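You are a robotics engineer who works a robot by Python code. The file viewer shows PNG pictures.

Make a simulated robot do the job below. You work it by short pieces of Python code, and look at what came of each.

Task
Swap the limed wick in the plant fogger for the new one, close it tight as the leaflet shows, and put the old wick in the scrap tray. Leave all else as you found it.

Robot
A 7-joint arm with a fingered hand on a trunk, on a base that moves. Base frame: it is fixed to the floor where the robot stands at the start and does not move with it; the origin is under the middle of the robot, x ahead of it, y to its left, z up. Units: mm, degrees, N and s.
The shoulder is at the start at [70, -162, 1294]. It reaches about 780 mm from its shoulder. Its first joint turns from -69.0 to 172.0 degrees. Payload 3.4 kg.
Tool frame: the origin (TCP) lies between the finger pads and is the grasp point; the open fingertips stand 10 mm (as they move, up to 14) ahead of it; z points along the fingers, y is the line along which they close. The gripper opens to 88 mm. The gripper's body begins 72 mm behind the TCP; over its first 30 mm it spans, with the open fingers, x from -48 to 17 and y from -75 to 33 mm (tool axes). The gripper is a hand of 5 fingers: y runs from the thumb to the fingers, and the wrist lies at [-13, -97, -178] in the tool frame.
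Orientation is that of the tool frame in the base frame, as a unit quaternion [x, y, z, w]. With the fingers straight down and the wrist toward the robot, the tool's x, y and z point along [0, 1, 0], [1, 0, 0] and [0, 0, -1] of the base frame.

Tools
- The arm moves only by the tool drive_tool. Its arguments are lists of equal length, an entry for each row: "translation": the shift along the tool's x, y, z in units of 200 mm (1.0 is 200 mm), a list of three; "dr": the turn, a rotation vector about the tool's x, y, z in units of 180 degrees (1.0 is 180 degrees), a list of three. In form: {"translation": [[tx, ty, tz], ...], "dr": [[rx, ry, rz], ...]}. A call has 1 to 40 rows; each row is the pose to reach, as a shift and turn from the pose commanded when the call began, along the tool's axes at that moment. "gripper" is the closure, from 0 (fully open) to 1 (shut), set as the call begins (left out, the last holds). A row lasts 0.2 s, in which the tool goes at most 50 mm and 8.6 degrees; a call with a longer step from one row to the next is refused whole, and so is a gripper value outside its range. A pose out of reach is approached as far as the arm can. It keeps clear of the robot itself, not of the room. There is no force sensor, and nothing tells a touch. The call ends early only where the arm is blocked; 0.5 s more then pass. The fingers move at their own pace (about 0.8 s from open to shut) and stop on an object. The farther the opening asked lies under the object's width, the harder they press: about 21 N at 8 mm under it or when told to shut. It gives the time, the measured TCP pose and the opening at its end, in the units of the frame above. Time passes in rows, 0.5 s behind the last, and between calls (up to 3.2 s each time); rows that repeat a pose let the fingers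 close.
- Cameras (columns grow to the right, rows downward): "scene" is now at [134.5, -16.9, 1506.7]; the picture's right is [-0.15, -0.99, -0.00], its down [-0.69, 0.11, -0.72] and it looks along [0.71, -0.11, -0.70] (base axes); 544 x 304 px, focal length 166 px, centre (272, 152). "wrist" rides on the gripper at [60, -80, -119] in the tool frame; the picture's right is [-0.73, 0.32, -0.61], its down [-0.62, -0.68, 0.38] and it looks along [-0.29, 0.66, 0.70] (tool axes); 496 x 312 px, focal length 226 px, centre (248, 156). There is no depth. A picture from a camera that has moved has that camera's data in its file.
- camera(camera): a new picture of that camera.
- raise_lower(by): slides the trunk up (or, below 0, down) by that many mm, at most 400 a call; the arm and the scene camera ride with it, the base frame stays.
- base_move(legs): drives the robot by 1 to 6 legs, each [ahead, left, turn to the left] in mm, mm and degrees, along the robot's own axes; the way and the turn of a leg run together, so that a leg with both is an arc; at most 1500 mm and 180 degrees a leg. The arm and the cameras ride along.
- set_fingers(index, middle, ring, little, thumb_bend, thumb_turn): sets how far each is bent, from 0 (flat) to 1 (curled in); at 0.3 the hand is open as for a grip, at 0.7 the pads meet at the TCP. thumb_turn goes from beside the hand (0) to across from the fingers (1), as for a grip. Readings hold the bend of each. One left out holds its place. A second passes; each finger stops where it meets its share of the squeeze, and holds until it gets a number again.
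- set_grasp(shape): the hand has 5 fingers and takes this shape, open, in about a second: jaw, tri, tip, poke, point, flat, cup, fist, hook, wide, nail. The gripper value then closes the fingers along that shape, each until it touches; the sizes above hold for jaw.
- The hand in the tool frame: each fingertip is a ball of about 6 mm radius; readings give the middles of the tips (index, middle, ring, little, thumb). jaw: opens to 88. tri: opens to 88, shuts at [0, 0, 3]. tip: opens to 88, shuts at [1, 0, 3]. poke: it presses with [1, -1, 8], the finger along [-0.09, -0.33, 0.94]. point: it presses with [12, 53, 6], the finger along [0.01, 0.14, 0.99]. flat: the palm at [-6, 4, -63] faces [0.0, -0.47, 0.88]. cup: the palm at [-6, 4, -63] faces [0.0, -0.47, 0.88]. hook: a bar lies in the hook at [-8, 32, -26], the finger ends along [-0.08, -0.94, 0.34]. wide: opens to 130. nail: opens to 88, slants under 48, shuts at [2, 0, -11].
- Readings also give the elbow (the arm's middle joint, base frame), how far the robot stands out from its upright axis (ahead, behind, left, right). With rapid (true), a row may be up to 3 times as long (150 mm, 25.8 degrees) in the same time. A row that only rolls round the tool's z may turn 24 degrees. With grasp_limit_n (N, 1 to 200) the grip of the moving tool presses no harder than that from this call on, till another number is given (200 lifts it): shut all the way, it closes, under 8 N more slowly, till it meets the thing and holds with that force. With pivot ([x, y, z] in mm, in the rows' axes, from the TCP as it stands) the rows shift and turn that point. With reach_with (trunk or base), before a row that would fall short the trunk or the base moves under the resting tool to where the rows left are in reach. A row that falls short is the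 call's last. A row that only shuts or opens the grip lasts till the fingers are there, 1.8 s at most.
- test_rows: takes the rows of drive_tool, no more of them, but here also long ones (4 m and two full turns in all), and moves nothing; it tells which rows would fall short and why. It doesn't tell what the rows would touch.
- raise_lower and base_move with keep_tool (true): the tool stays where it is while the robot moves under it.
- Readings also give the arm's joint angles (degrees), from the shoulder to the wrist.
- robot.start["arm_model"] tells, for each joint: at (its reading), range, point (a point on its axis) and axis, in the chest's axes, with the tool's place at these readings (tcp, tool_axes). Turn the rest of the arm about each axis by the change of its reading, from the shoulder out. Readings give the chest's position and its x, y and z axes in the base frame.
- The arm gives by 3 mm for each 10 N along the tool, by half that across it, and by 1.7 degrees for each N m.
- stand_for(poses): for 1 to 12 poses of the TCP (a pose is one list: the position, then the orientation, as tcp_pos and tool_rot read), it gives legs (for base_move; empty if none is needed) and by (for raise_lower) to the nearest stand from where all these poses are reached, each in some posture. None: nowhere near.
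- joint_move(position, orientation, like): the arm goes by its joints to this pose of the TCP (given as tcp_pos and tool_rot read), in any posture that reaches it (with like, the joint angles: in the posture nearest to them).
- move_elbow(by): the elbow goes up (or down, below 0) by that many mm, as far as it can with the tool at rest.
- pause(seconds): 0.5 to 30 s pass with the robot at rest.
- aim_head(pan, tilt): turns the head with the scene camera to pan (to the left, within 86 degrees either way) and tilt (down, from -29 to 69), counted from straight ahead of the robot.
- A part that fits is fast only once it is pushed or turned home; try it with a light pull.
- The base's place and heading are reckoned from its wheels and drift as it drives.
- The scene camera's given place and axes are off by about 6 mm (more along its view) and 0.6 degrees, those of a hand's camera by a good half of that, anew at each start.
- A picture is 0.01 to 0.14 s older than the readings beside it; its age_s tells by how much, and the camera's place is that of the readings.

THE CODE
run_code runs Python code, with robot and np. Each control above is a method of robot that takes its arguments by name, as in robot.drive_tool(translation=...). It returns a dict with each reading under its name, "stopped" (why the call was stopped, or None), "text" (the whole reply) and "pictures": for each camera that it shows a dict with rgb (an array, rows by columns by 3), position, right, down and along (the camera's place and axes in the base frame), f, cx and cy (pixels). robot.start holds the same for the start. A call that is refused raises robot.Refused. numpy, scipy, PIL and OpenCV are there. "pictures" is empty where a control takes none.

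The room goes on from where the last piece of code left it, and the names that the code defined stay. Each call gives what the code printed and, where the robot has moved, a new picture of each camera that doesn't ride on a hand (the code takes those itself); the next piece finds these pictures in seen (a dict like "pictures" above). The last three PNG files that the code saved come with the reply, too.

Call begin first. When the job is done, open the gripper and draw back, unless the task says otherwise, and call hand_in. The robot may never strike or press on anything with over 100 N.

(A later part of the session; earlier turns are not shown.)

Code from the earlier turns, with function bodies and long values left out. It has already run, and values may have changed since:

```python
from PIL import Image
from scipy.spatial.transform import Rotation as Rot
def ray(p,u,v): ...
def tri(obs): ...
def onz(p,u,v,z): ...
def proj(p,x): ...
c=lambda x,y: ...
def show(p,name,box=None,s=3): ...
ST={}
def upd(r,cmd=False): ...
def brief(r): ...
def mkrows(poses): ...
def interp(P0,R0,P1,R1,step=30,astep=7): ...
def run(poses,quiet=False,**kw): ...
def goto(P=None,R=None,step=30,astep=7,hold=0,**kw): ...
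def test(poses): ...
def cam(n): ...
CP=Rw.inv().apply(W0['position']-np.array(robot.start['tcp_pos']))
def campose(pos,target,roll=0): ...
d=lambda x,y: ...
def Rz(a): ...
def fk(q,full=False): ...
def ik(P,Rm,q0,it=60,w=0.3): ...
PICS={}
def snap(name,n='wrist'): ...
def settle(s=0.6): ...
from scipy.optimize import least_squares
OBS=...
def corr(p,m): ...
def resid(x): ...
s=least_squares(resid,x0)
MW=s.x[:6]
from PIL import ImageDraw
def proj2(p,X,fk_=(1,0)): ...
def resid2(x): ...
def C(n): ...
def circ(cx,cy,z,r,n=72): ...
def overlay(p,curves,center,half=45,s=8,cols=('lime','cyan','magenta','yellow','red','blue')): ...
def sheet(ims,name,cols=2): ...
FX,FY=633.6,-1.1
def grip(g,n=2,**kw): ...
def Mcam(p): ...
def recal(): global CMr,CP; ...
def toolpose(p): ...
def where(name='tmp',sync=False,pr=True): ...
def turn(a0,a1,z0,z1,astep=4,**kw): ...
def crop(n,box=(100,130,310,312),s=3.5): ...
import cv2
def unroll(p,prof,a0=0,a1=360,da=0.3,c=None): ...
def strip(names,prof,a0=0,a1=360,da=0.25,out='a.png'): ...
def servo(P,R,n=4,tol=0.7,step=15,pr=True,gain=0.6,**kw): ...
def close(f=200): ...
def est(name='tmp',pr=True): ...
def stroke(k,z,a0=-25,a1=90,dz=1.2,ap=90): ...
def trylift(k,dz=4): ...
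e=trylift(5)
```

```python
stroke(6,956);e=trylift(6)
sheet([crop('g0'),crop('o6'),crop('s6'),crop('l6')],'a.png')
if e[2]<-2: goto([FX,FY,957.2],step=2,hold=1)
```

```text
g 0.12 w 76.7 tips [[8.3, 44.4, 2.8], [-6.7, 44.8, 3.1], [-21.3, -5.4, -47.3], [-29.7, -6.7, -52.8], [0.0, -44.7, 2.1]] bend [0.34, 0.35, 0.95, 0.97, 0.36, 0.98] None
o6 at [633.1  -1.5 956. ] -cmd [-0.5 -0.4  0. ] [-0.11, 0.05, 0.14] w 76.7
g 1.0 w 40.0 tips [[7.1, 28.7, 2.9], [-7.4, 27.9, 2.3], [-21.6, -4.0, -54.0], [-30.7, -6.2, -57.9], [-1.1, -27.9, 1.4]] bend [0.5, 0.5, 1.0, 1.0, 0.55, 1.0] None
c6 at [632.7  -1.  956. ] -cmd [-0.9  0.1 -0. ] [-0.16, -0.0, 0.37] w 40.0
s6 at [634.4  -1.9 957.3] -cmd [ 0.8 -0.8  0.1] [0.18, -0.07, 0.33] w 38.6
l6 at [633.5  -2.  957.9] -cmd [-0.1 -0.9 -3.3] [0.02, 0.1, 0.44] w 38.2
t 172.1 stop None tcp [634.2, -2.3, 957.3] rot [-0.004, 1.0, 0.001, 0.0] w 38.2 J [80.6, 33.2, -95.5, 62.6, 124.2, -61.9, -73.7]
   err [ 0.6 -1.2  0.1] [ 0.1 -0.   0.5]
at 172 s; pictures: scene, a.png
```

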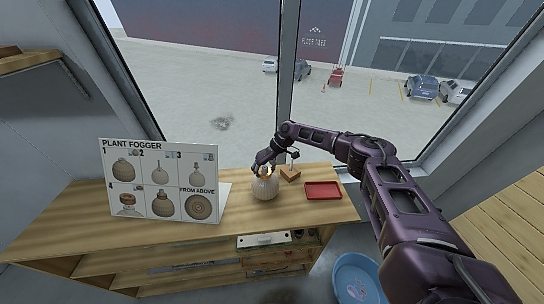

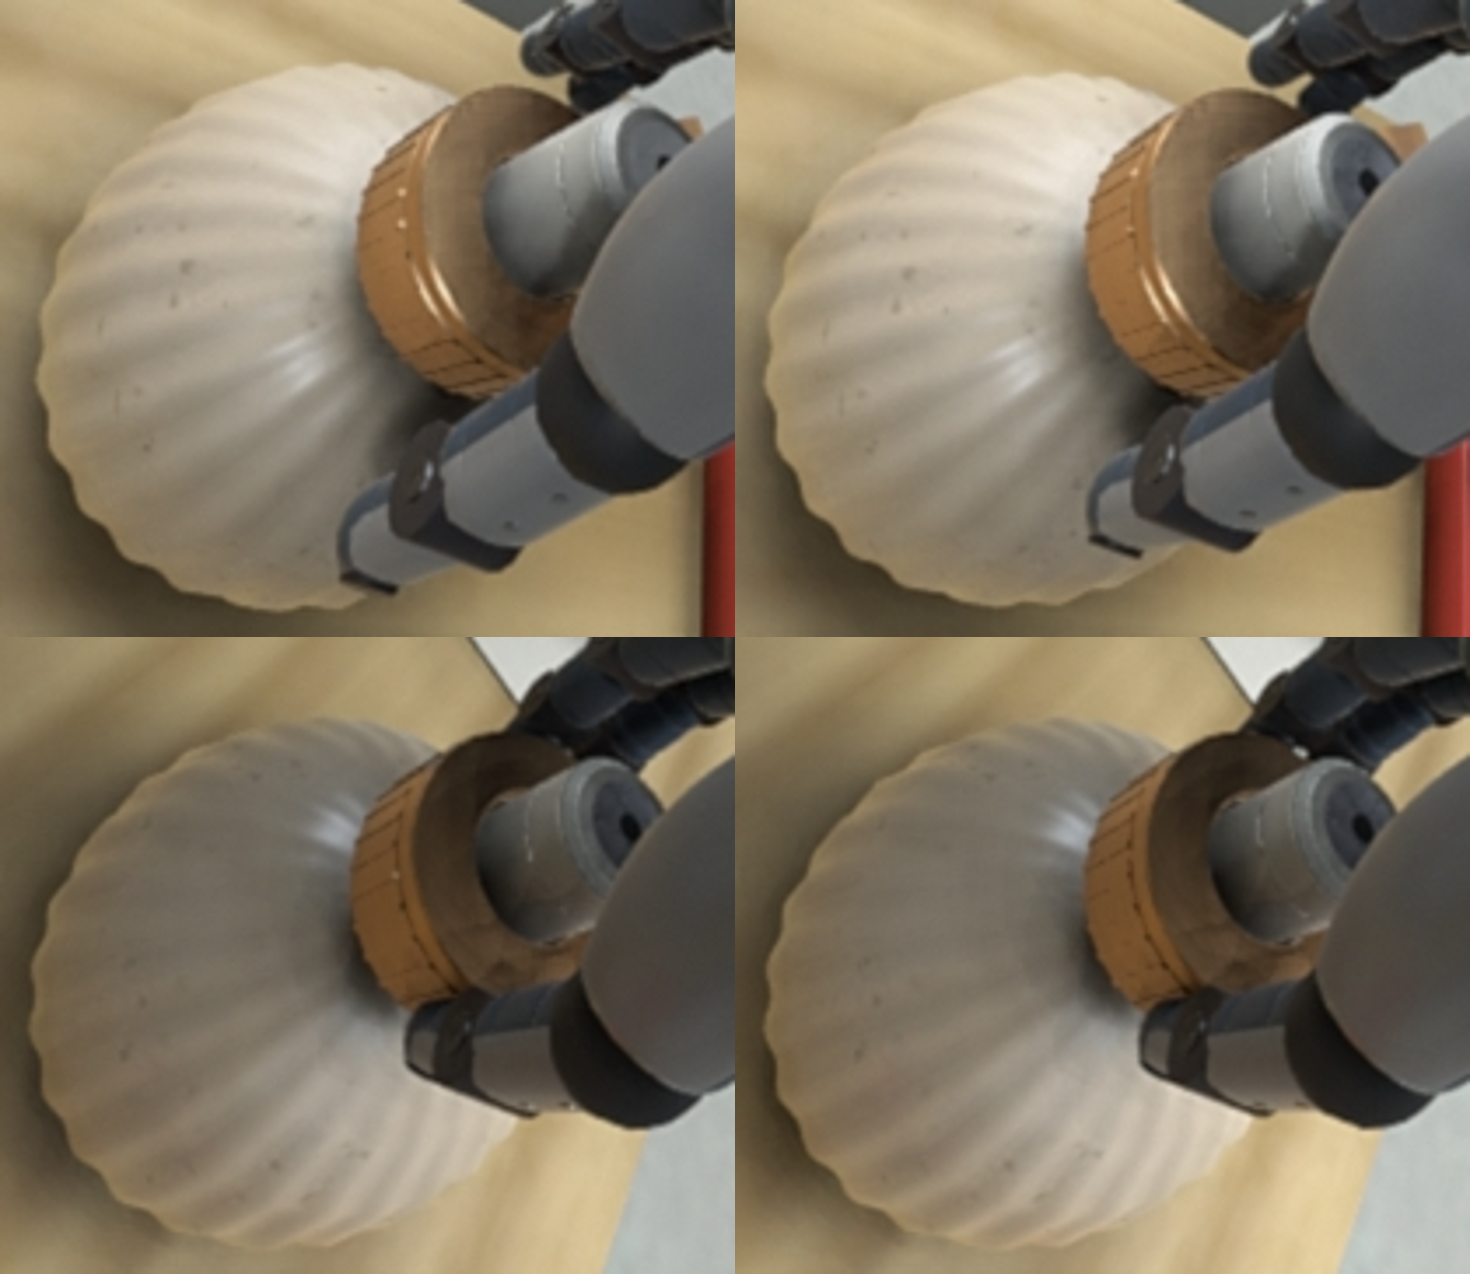

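```python
stroke(7,957.2,dz=2.2);e=trylift(7,3)
sheet([crop('o6'),crop('o7'),crop('s7'),crop('l7')],'a.png')
if e[2]<-2: goto([FX,FY,958.4],step=2,hold=1)
```

```text
g 0.12 w 77.7 tips [[7.9, 45.0, 4.0], [-7.3, 44.4, 3.6], [-20.5, -5.7, -45.9], [-30.4, -7.1, -52.3], [-0.5, -44.5, 3.3]] bend [0.35, 0.35, 0.95, 0.96, 0.35, 0.98] None
o7 at [632.9  -0.6 957. ] -cmd [-0.7  0.5 -0.2] [0.09, 0.1, 0.17] w 77.4
g 1.0 w 40.1 tips [[6.3, 29.1, 2.4], [-7.2, 28.5, 2.6], [-21.3, -4.4, -54.3], [-31.3, -5.3, -57.9], [-0.4, -28.3, 3.0]] bend [0.49, 0.49, 1.0, 1.0, 0.55, 1.0] None
c7 at [633.   -1.  957.1] -cmd [-0.6  0.1 -0.1] [-0.01, 0.24, 0.39] w 40.1
s7 at [632.9  -1.2 959.8] -cmd [-0.7 -0.1  0.4] [-0.14, 0.25, 0.41] w 38.9
l7 at [632.7  -0.9 962. ] -cmd [-0.9  0.2 -0.4] [-0.27, 0.28, 0.28] w 39.1
at 188 s; pictures: scene, a.png
```

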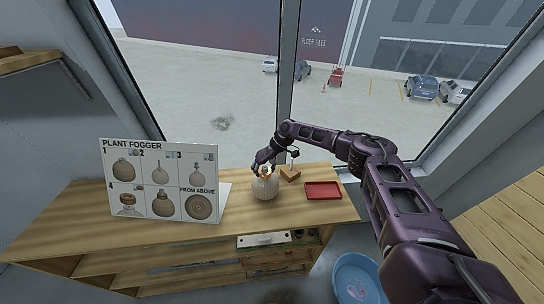

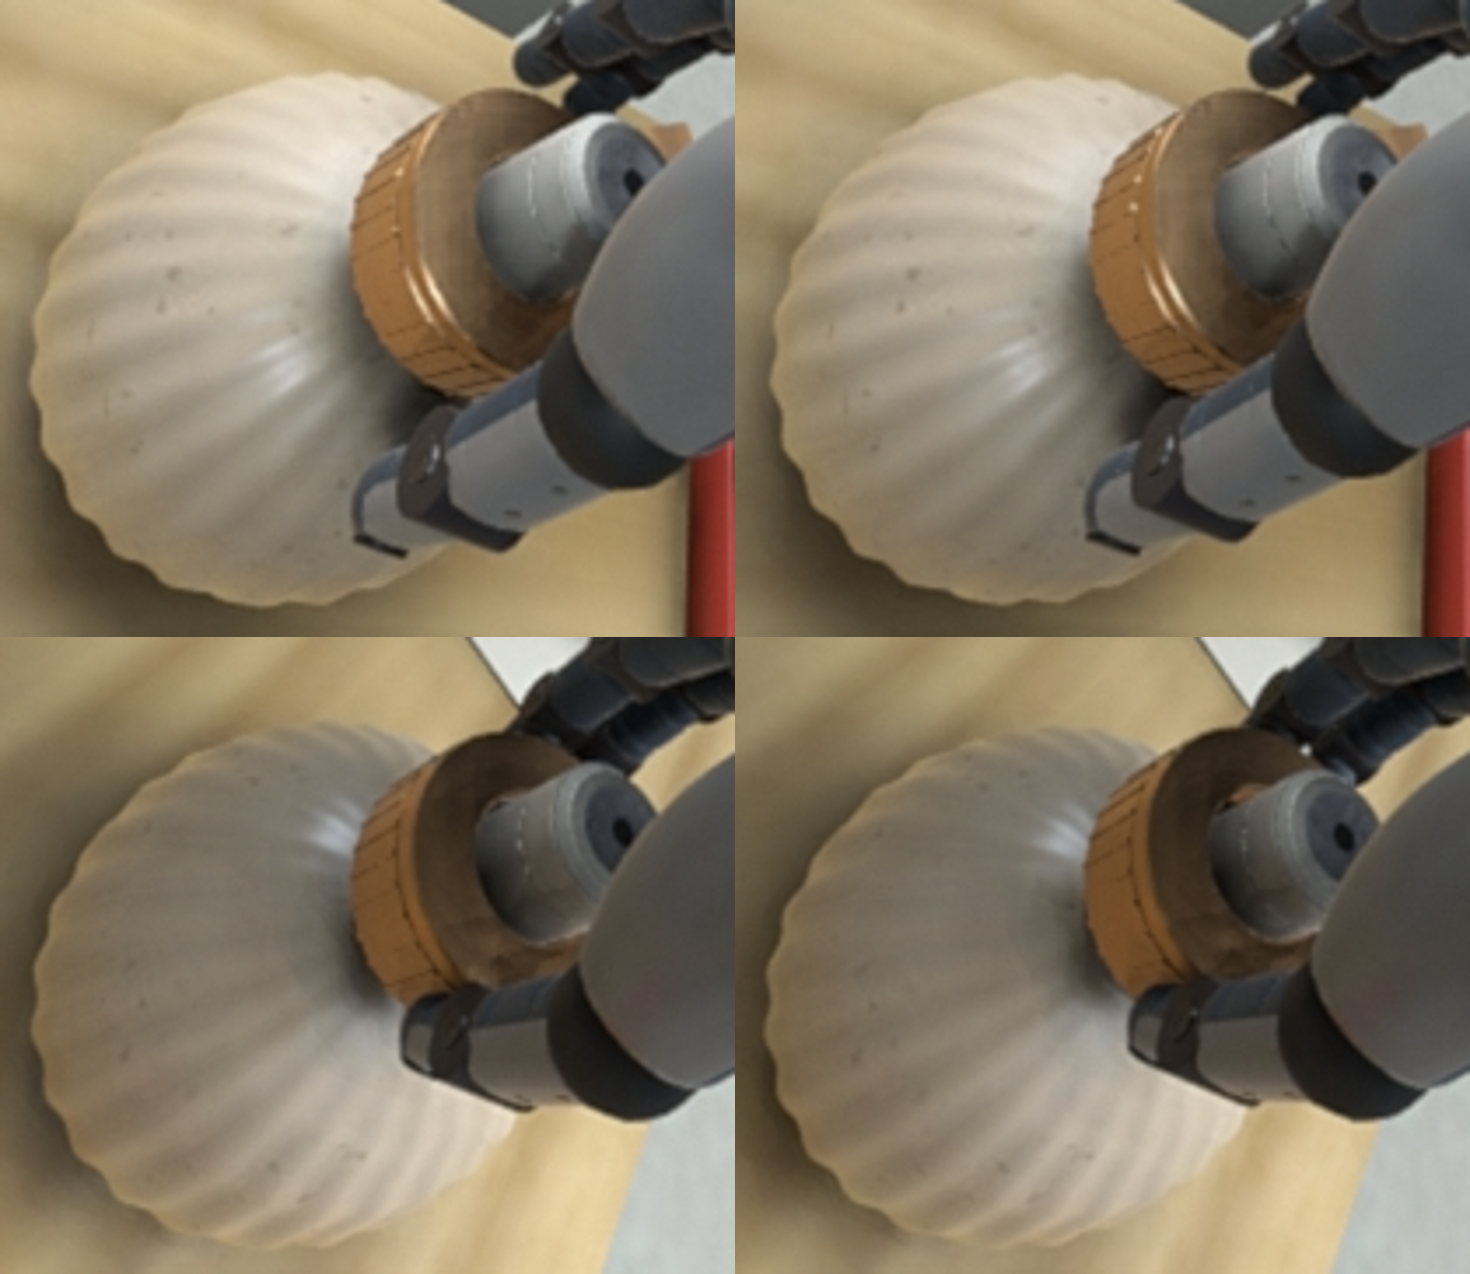

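```python
goto([FX+0.5,FY,972],step=2,hold=1,quiet=True);est('u1')
goto([FX+0.5,FY,984],step=2,hold=1,quiet=True);est('u2')
sheet([crop('u1'),crop('u2')],'a.png')
```

```text
u1 at [632.9  -1.7 971.5] -cmd [-1.2 -0.6 -0.5] [-0.32, 0.26, 0.23] w 38.9
u2 at [632.8  -1.4 984.6] -cmd [-1.3 -0.3  0.6] [-0.28, 0.28, 0.2] w 38.5
at 191 s; pictures: scene, a.png
```

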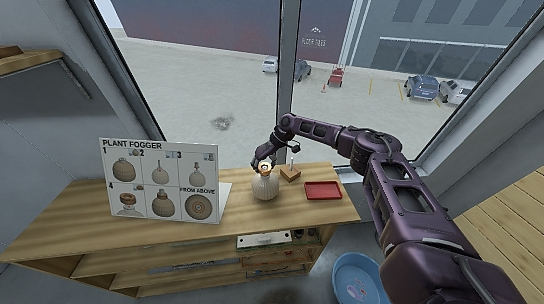

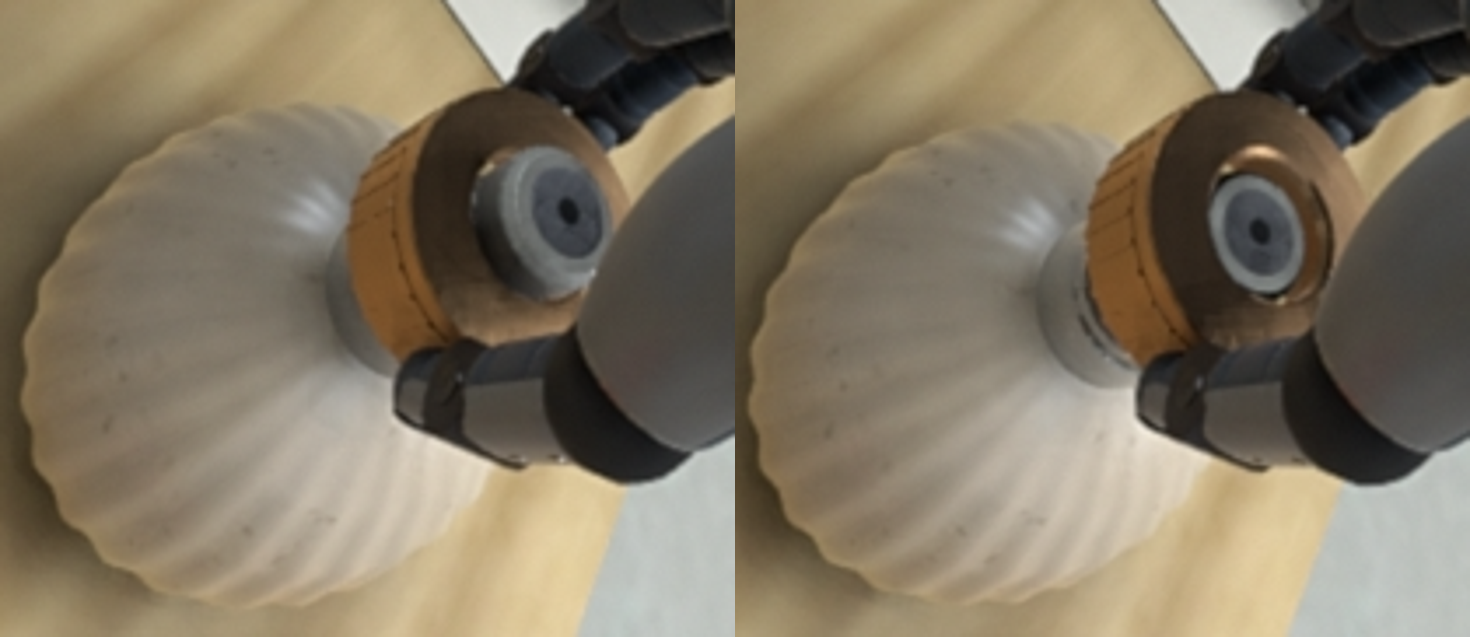

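```python
goto([FX+0.5,FY,1005],step=4,quiet=True);goto([FX,FY,1030],step=10,hold=1,quiet=True);est('u3')
for n,pts_ in (('w3',[(0,405),(285,0)]),('w5',[(0,487),(800,0)]),('w1',[(0,650),(290,870)])):
    print(n,[onz(C(n),u/3,v/3,837.5) for u,v in pts_])
print('tray',[onz(C('w1'),u/3,v/3,853) for u,v in [(385,603),(503,508),(667,680),(578,795)]])
goto([560,60,1030],Rz(45),step=20,hold=1,quiet=True);est('u4')
show(PICS['u3'],'a.png',s=2.5);show(PICS['u4'],'b.png',s=2.5)
```

```text
u3 at [ 633.1   -0.4 1029.3] -cmd [-0.5  0.7 -0.7] [-0.32, 0.28, 0.17] w 38.6
w3 [array([470.9,  91.3, 837.5]), array([513.3, 388.6, 837.5])]
w5 [array([457.5,   5.4, 837.5]), array([584.4, 874.2, 837.5])]
w1 [array([448.8, -61.3, 837.5]), array([ 426.9, -202.8,  837.5])]
tray [array([ 536.7, -162.5,  853. ]), array([ 618.3, -180.5,  853. ]), array([ 588.7, -323.9,  853. ]), array([ 506.6, -303. ,  853. ])]
u4 at [ 558.8   59.7 1029.8] -cmd [-1.2 -0.3 -0.2] [-0.15, 0.16, 0.31] w 38.5
at 196 s; pictures: scene, a.png, b.png
```

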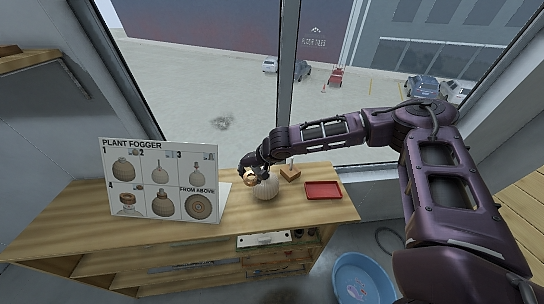

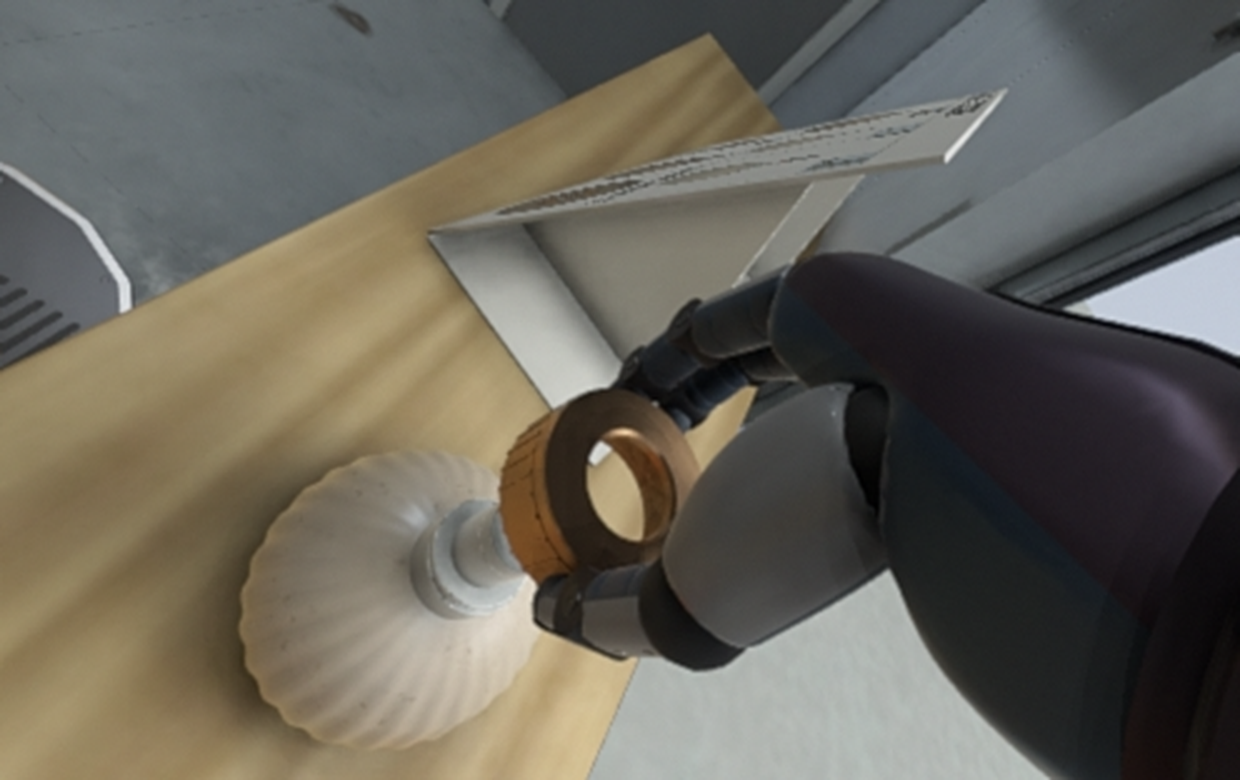

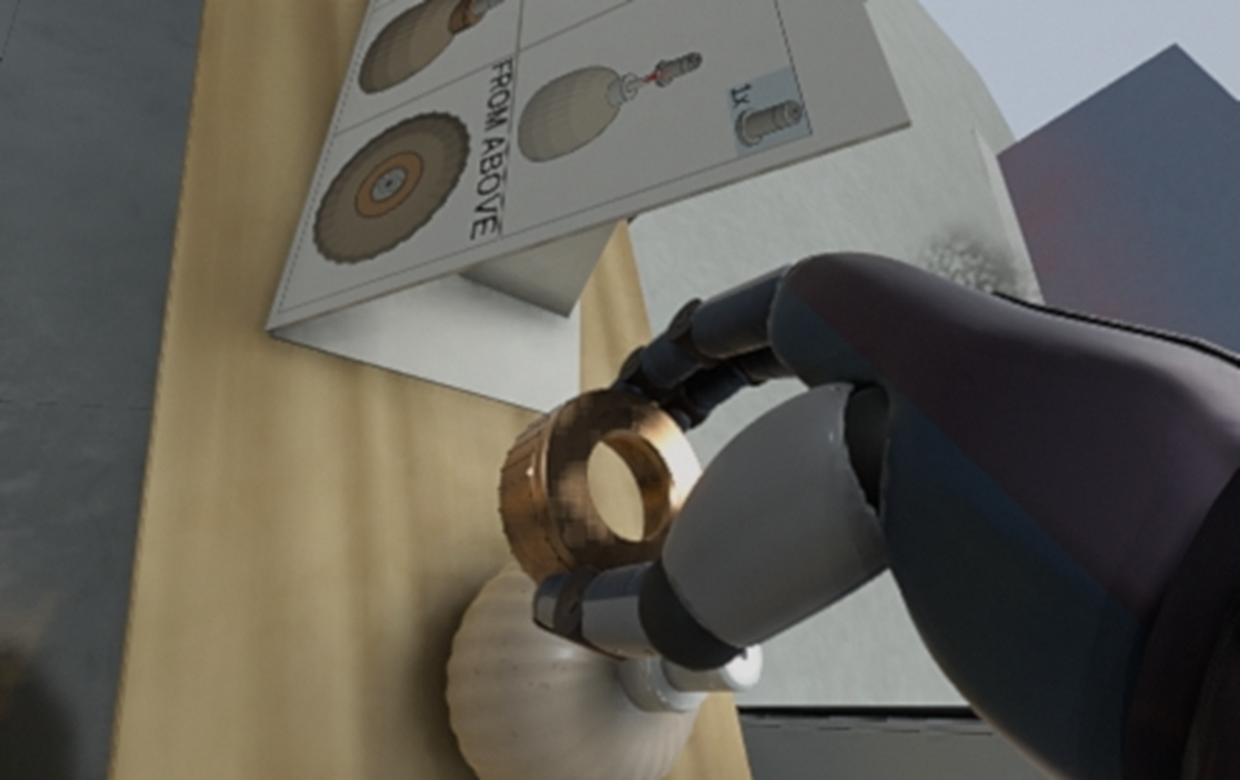

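```python
KX,KY=530,85
t=test([([KX,KY,1000],Rz(45)),([KX,KY,845],Rz(45))])
if 'every row' in t['text']:
    goto([KX,KY,1000],step=20,quiet=True);goto([KX,KY,865],step=15,hold=1,quiet=True);est('k0')
    for z in (858,854,852,850,848.5):
        goto([KX,KY,z],step=2,hold=1,quiet=True);e,er=est('k%d'%z)
        if e[2]>1.5:break
    show(PICS['k%d'%z],'a.png',s=3)
```

```text
every row is in reach
fingertips at the last pose, as now bent (base frame): [[543.0, 110.0, 842.0], [554.0, 99.0, 842.0], [542.0, 66.0, 900.0], [547.0, 59.0, 904.0], [508.0, 65.0, 842.0]]
k0 at [527.2  85.4 864.8] -cmd [-2.8  0.4 -0.2] [-0.23, 0.23, 0.31] w 38.3
k858 at [528.2  84.4 858.4] -cmd [-1.8 -0.6  0.4] [-0.15, 0.2, 0.35] w 38.6
k854 at [528.9  84.8 854.2] -cmd [-1.1 -0.2  0.2] [-0.1, 0.14, 0.3] w 38.6
k852 at [528.2  84.4 851.9] -cmd [-1.8 -0.6 -0.1] [-0.18, 0.25, 0.33] w 38.6
k850 at [528.   85.5 850.8] -cmd [-2.   0.5  0.8] [-0.17, 0.13, 0.34] w 38.6
k848 at [528.   85.7 850.6] -cmd [-2.   0.7  2.1] [-0.11, 0.07, 0.32] w 38.6
at 203 s; pictures: scene, a.png
```

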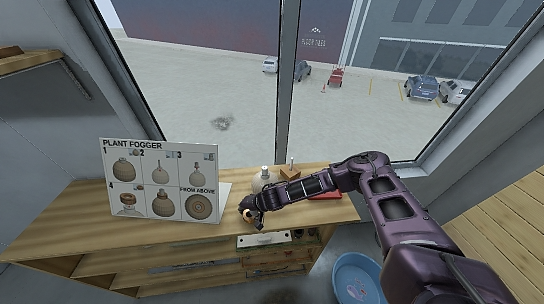

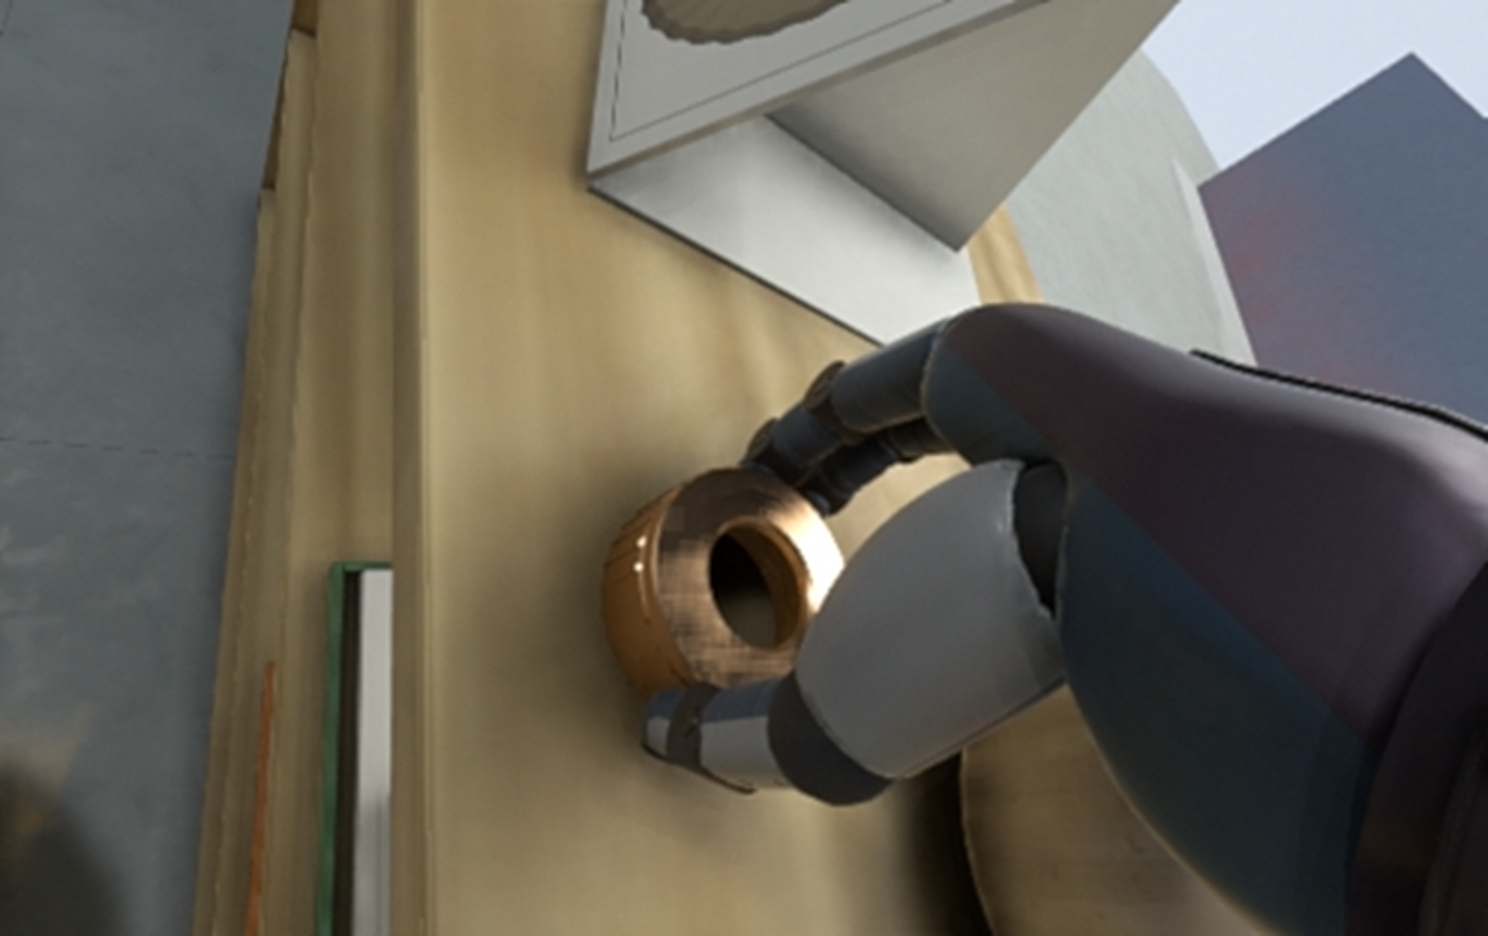

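```python
goto([KX,KY,850.5],step=2,quiet=True)
grip(0.2,n=3);est('k_open')
goto([KX,KY,900],step=12,quiet=True);est('k_up')
goto([KX,KY,1030],step=25,quiet=True)
goto([600,-50,1030],Rz(0),hold=1,quiet=True);est('h1')
goto([570,-75,990],Rot.from_euler('y',-30,degrees=True)*Rz(15),hold=1,quiet=True);est('h2')
sheet([crop('k_open'),crop('k_up')],'a.png')
cv=[circ(FX,FY,983,12.3),circ(FX,FY,952,19),circ(FX,FY,949,19),circ(FX,FY,934,20)]
sheet([overlay(C(n),cv,[FX,FY,960]) for n in ('h1','h2')],'b.png')
```

```text
g 0.2 w 69.6 tips [[8.5, 41.8, 2.7], [-8.0, 41.7, 2.6], [-20.8, -6.3, -46.5], [-30.6, -6.4, -52.1], [-0.1, -41.9, 1.8]] bend [0.37, 0.37, 0.95, 0.96, 0.39, 0.99] None
k_open at [528.3  84.4 849.8] -cmd [-1.7 -0.6 -0.7] [-0.18, 0.23, 0.32] w 69.6
k_up at [528.7  84.4 899.8] -cmd [-1.3 -0.6 -0.2] [-0.2, 0.21, 0.28] w 69.5
h1 at [ 600.4  -50.7 1029.9] -cmd [ 0.4 -0.7 -0.1] [-0.25, -0.08, 0.28] w 69.5
h2 at [568.4 -75.2 990.8] -cmd [-1.6 -0.2  0.8] [-0.19, -0.17, 0.4] w 69.5
at 211 s; pictures: scene, a.png, b.png
```

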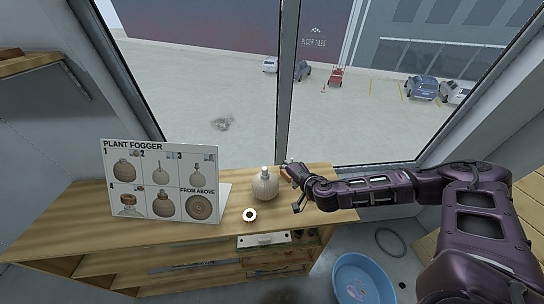

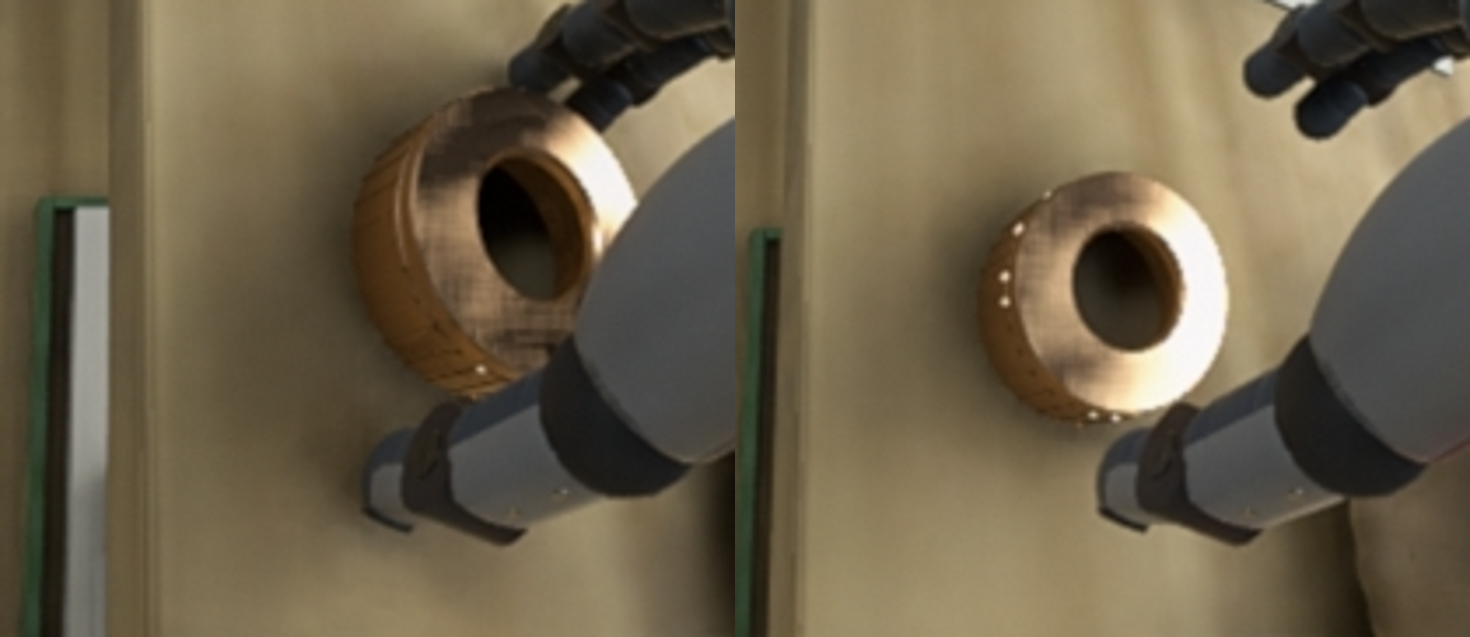

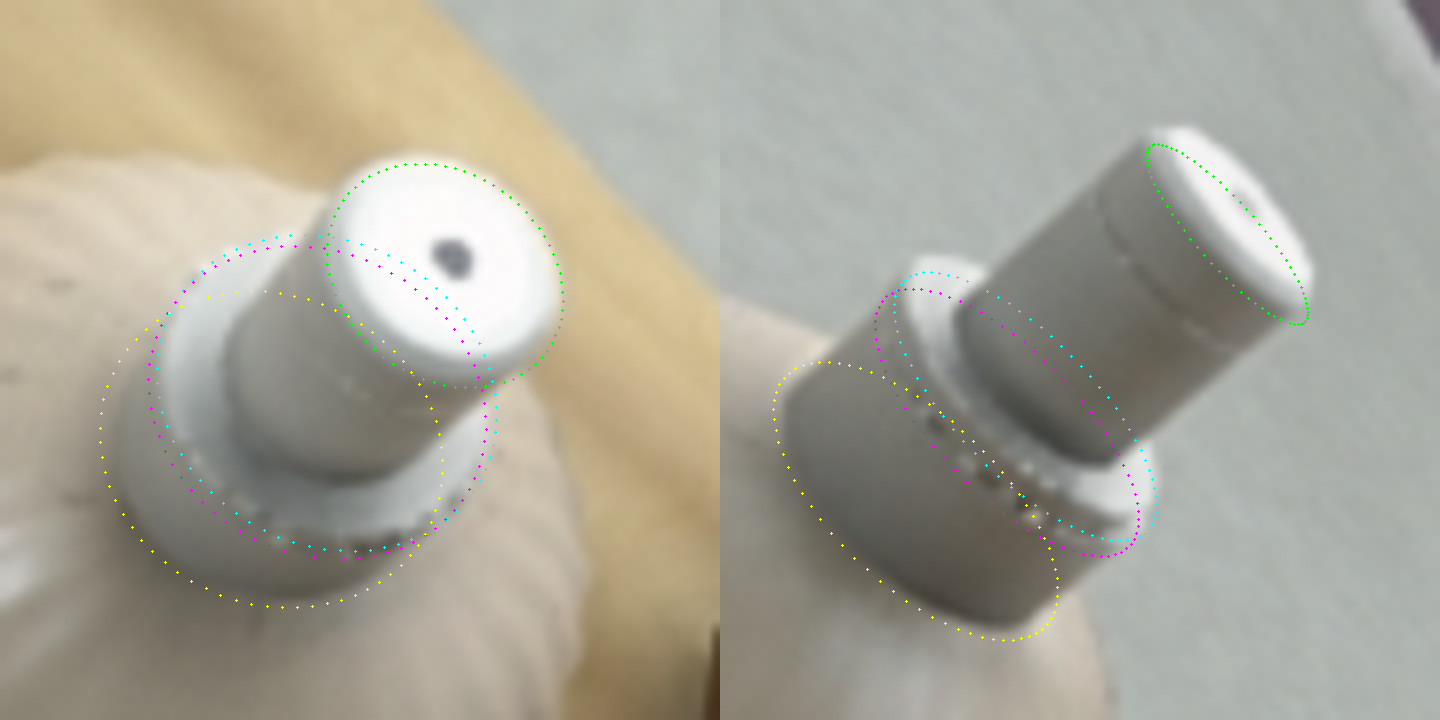

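```python
goto([590,-40,1035],Rz(45),quiet=True)
goto([FX+0.8,FY+0.3,1020],Rz(45),hold=1,quiet=True,gripper=0.42);est('h3')
goto([FX+0.8,FY+0.3,974],step=10,hold=1,quiet=True);est('h4')
cv=[circ(FX,FY,984,12.3),circ(FX,FY,953.5,18.5),circ(FX,FY,935,19.5)]
sheet([overlay(C(n),cv,[FX,FY,965],half=60,s=6) for n in ('h3','h4')],'b.png')
```

```text
h3 at [ 633.1   -0.3 1020.2] -cmd [-1.3  0.5  0.2] [-0.11, -0.05, 0.07] w 52.5
h4 at [633.7  -0.9 974.4] -cmd [-0.7 -0.1  0.4] [-0.14, -0.06, 0.05] w 52.7
at 217 s; pictures: scene, b.png
```

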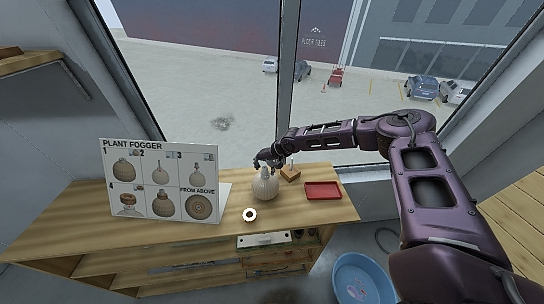

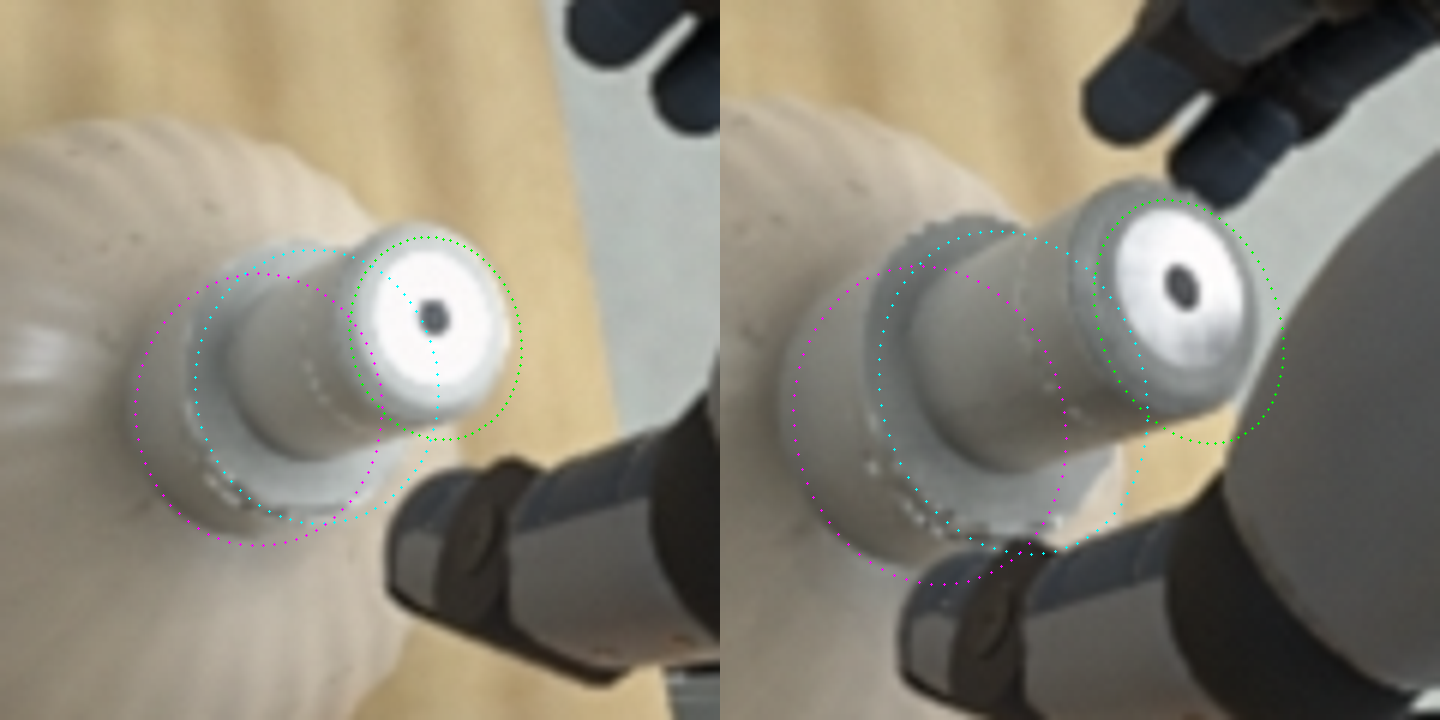

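```python
def snap(name,n='wrist'):
    r=robot.camera(camera=n);p=r['pictures'][n];p=dict(p)
    p['tp']=ST['p'].copy();p['tR']=ST['R'];p['tips']=ST['r']['fingertips'];p['cp']=np.array(ST['cp']).copy();p['cR']=ST['cR'];PICS[name]=p;return p
cal=[]
for z,angs in ((985,(45,85,10,-25)),(1025,(-25,10,45,85)),(1070,(85,30,-25))):
    for a in angs:
        goto([FX+0.8,FY+0.3,z],Rz(a),hold=2,quiet=True);n='c%d_%d'%(z,a);est(n);cal.append(n)
def dot(n,X,rad=7):
    p=C(n);u=proj(p,X);g=p['rgb'].astype(float).mean(2)
    x0,y0=int(u[0])-rad,int(u[1])-rad
    sub=cv2.GaussianBlur(g,(0,0),1.2)-cv2.GaussianBlur(g,(0,0),3)
    s_=sub[y0:y0+2*rad+1,x0:x0+2*rad+1];j,i=np.unravel_index(s_.argmin(),s_.shape);j+=y0;i+=x0
    w=np.clip(-sub[j-3:j+4,i-3:i+4]-0.3*(-sub[j,i]),0,None);yy,xx=np.mgrid[j-3:j+4,i-3:i+4]
    return np.array([(w*xx).sum()/w.sum()+0.5,(w*yy).sum()/w.sum()+0.5])
NZ={n:dot(n,[FX,FY,985]) for n in cal+['h1','h3','h4','u2']}
for n,u in NZ.items(): print(n,u,u-proj(C(n),[FX,FY,985.2]))
ims=[]
for n,u in NZ.items():
    im=Image.fromarray(PICS[n]['rgb']).crop((int(u[0])-20,int(u[1])-20,int(u[0])+20,int(u[1])+20)).resize((240,240),Image.BICUBIC)
    q=(u-np.floor(u)+20)*6;ImageDraw.Draw(im).ellipse([q[0]-2,q[1]-2,q[0]+2,q[1]+2],fill='red');ims.append(im)
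sheet(ims,'a.png',cols=5)
```

```text
c985_45 at [633.5   0.2 985.1] -cmd [-0.9  1.   0.1] [-0.18, -0.07, 0.01] w 52.7
c985_85 at [633.4   0.1 985.2] -cmd [-1.   0.9  0.2] [0.28, 0.15, 0.23] w 52.7
c985_10 at [633.8  -0.2 986. ] -cmd [-0.6  0.6  1. ] [0.05, 0.14, 0.19] w 52.7
c985_-25 at [633.2  -0.8 985.1] -cmd [-1.2 -0.   0.1] [-0.04, -0.2, 0.08] w 52.7
c1025_-25 at [ 634.5   -1.4 1025.1] -cmd [ 0.1 -0.6  0.1] [-0.05, -0.16, 0.2] w 52.7
c1025_10 at [ 634.1   -1.  1025.8] -cmd [-0.3 -0.2  0.8] [-0.24, 0.17, 0.14] w 52.7
c1025_45 at [ 634.1   -1.3 1025.4] -cmd [-0.3 -0.5  0.4] [-0.18, 0.38, 0.47] w 52.7
c1025_85 at [ 632.5   -0.4 1026.4] -cmd [-1.9  0.4  1.4] [0.08, 0.26, 0.31] w 52.7
c1070_85 at [ 633.9   -0.9 1071. ] -cmd [-0.5 -0.1  1. ] [-0.01, 0.31, 0.21] w 52.7
c1070_30 at [ 633.7   -1.3 1070.9] -cmd [-0.7 -0.5  0.9] [0.11, 0.07, 0.34] w 52.7
c1070_-25 at [ 634.7   -0.3 1070.6] -cmd [0.3 0.5 0.6] [-0.15, 0.05, 0.15] w 52.7
c985_45 [248.1 198.1] [-1.7 -2.9]
c985_85 [247.  197.3] [-2.6 -3.6]
c985_10 [246.9 199.4] [-2.8 -1.2]
c985_-25 [248.3 198.4] [ 0.7 -1.2]
c1025_-25 [215.  213.8] [-1.6  0.2]
c1025_10 [214.1 213.1] [-2.4 -1. ]
c1025_45 [214.6 210.9] [-1.6 -2.8]
c1025_85 [215.7 211.9] [-1.2 -2.8]
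c1070_85 [189.4 222.7] [-0.7 -1.3]
c1070_30 [189.2 223.5] [-1.5  0.8]
c1070_-25 [189.7 223.8] [-1.9 -0.9]
h1 [181.7 143.3] [-0.7 -0.8]
h3 [219.3 210. ] [-1.8 -2.6]
h4 [258.  191.9] [-3.2 -4.5]
u2 [250.1 196.1] [-1.6 -3.7]
at 235 s; pictures: scene, a.png
```

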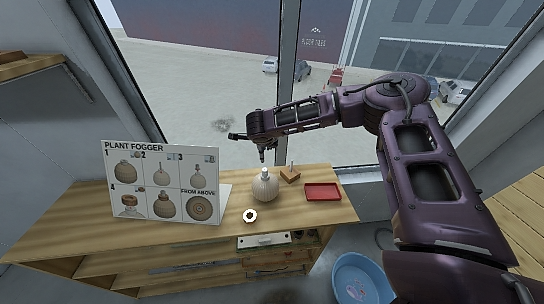

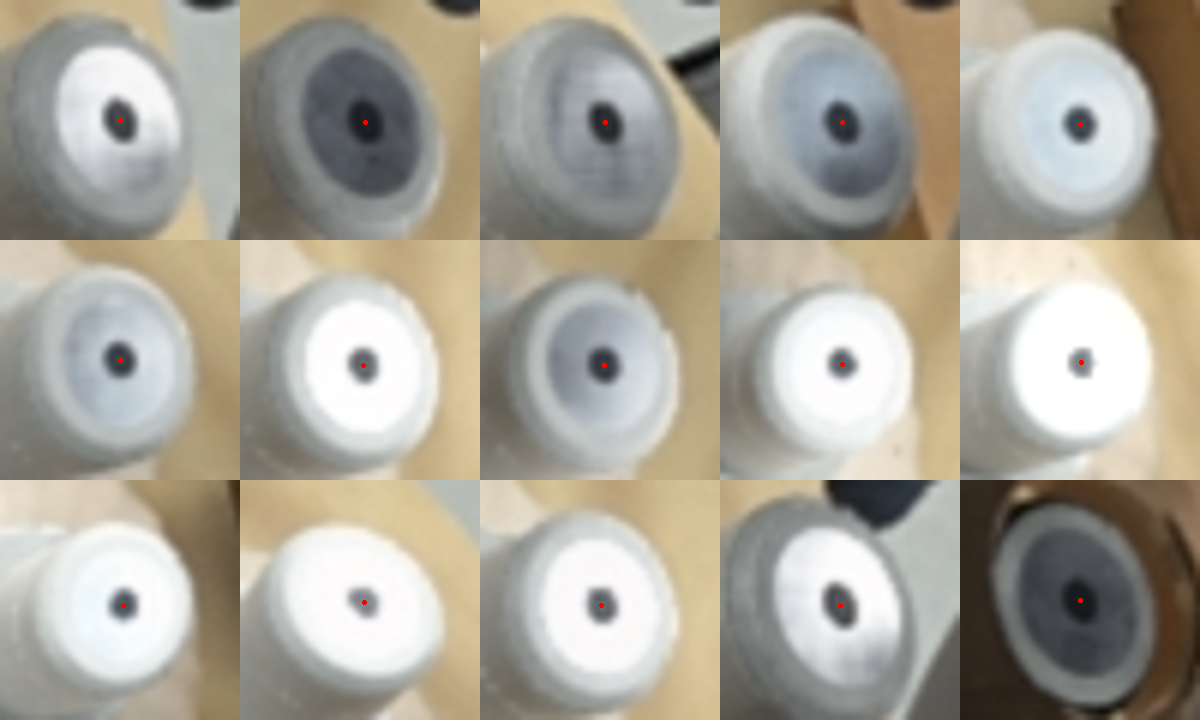

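```python
def tpose(p):
    a,b=toolpose(p);return (a+p['tp'])/2,Rot.concatenate([b,p['tR']]).mean()
OB2={k:{n:np.array(u)/3 for n,u in o.items()} for k,o in OBS.items()}
OB2['noz']={n:dot(n,[FX,FY,985]) if n!='w7' else u for n,u in OB2['noz'].items()}
OB2['noz2']=dict(NZ);OB2['noz2']['h2']=np.floor(proj(C('h2'),[FX,FY,960])-45)+np.array([1243-720,203])/8
names=sorted({n for o in OB2.values() for n in o});k2=list(OB2)
TP={n:tpose(PICS[n]) for n in names}
def mkcam(P,R,m,p):
    Rc=R*CMr;pos=P+R.apply(CP)+Rc.apply(m[:3]);M=(Rc*Rot.from_rotvec(np.radians(m[3:6]))).as_matrix()
    return dict(position=pos,right=M[:,0],down=M[:,1],along=M[:,2],f=226.2*(m[6] if len(m)>6 else 1),cx=248.,cy=156.,rgb=p['rgb'])
def res3(x,fixf=False):
    m=x[:7];X=x[7:7+3*len(k2)].reshape(-1,3);D=x[7+3*len(k2):].reshape(-1,6);out=[]
    cams={n:mkcam(TP[n][0]+D[i,:3],Rot.from_rotvec(np.radians(D[i,3:]))*TP[n][1],m,PICS[n]) for i,n in enumerate(names)}
    for i,k in enumerate(k2):
        for n,u in OB2[k].items(): out+=list((proj(cams[n],X[i])-u)/(0.2 if k[:3]=='noz' else 0.4))
    return np.r_[out,m[:3]/6,m[3:6]/0.5,(m[6]-1)/0.01,(D[:,:3]/0.5).ravel(),(D[:,3:]/0.07).ravel(),(X[k2.index('noz'),2]-X[k2.index('noz2'),2])/0.2]
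x0=np.r_[MW,1,s.x[6:],FX,FY,985,np.zeros(6*len(names))]
s3=least_squares(res3,x0);sd=np.sqrt(np.diag(np.linalg.inv(s3.jac.T@s3.jac)))
print(np.round(s3.x[:7],3).tolist(),sd[:7].round(3).tolist(),'chi2',np.sum(s3.fun**2),len(s3.fun)-len(x0))
for i,k in enumerate(k2): print(k,s3.x[7+3*i:10+3*i],sd[7+3*i:10+3*i])
```

```text
[-2.644, 1.292, 7.756, 0.119, 0.146, 0.181, 1.008] [0.902, 0.756, 1.496, 0.143, 0.133, 0.105, 0.006] chi2 44.674564699295516 72
noz [633.4  -1.7 987.7] [0.3 0.3 1.3]
lb [705.7 137.3 841.2] [1.  0.9 1.7]
wt [ 689.3 -135.8  952.1] [0.9 0.6 1.7]
bA [709.2 -92.7 873.5] [0.9 0.6 1.6]
bB [ 643.7 -117.1  874. ] [0.8 0.6 1.5]
li [721.9 218.3 843.6] [1.3 1.4 2. ]
lf [526.1 208.1 832.5] [ 1.3  9.2 11.2]
tc [ 727.  -372.4  838.4] [2.  2.  2.7]
noz2 [632.8  -0.5 987.8] [0.2 0.2 1.3]
at 235 s; pictures: none, as the robot has not moved
```

```python
MW3=s3.x[:7].copy()
def C(n):
    p=PICS[n];P,R=tpose(p);return mkcam(P,R,MW3,p)
def CT(n): # camera in the tool frame
    return mkcam(np.zeros(3),Rot.identity(),MW3,PICS[n])
FX,FY=632.8,-0.5
goto([FX+0.7,FY,1030],Rz(45),quiet=True)
goto([FX+0.7,FY,975],step=10,hold=1,quiet=True);est('h5')
run([(ST['cp'],ST['cR'])]*2,quiet=True,gripper=0.62)
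grip(1.0,n=4,grasp_limit_n=4);est('h6')
grip(1.0,n=3,grasp_limit_n=10);est('h7')
cv=[circ(FX,FY,986.3,12.3),circ(FX,FY,955.5,18.3),circ(FX,FY,937.5,19.3)]
sheet([overlay(C(n),cv,[FX,FY,965],half=60,s=6) for n in ('h2','h5','h6','h7')],'b.png')
```

```text
h5 at [634.   -0.5 974.3] -cmd [ 0.5 -0.  -0.7] [-0.15, 0.23, 0.24] w 52.7
g 1.0 w 18.6 tips [[7.4, 15.1, 3.9], [-7.0, 16.5, 3.4], [-21.5, -6.5, -50.1], [-29.8, -7.4, -55.3], [-0.8, -15.8, 3.5]] bend [0.61, 0.61, 0.98, 0.99, 0.62, 1.0] None
h6 at [633.8  -0.5 974.7] -cmd [ 0.3  0.  -0.3] [-0.14, 0.22, 0.21] w 18.6
g 1.0 w 18.8 tips [[6.8, 14.9, 3.5], [-8.7, 14.9, 3.4], [-20.7, -4.6, -53.4], [-30.7, -4.8, -57.7], [0.5, -14.8, 1.8]] bend [0.62, 0.62, 1.0, 1.0, 0.62, 1.0] None
h7 at [633.9  -0.5 974.7] -cmd [ 0.4 -0.  -0.3] [-0.14, 0.22, 0.21] w 18.8
at 243 s; pictures: scene, b.png
```

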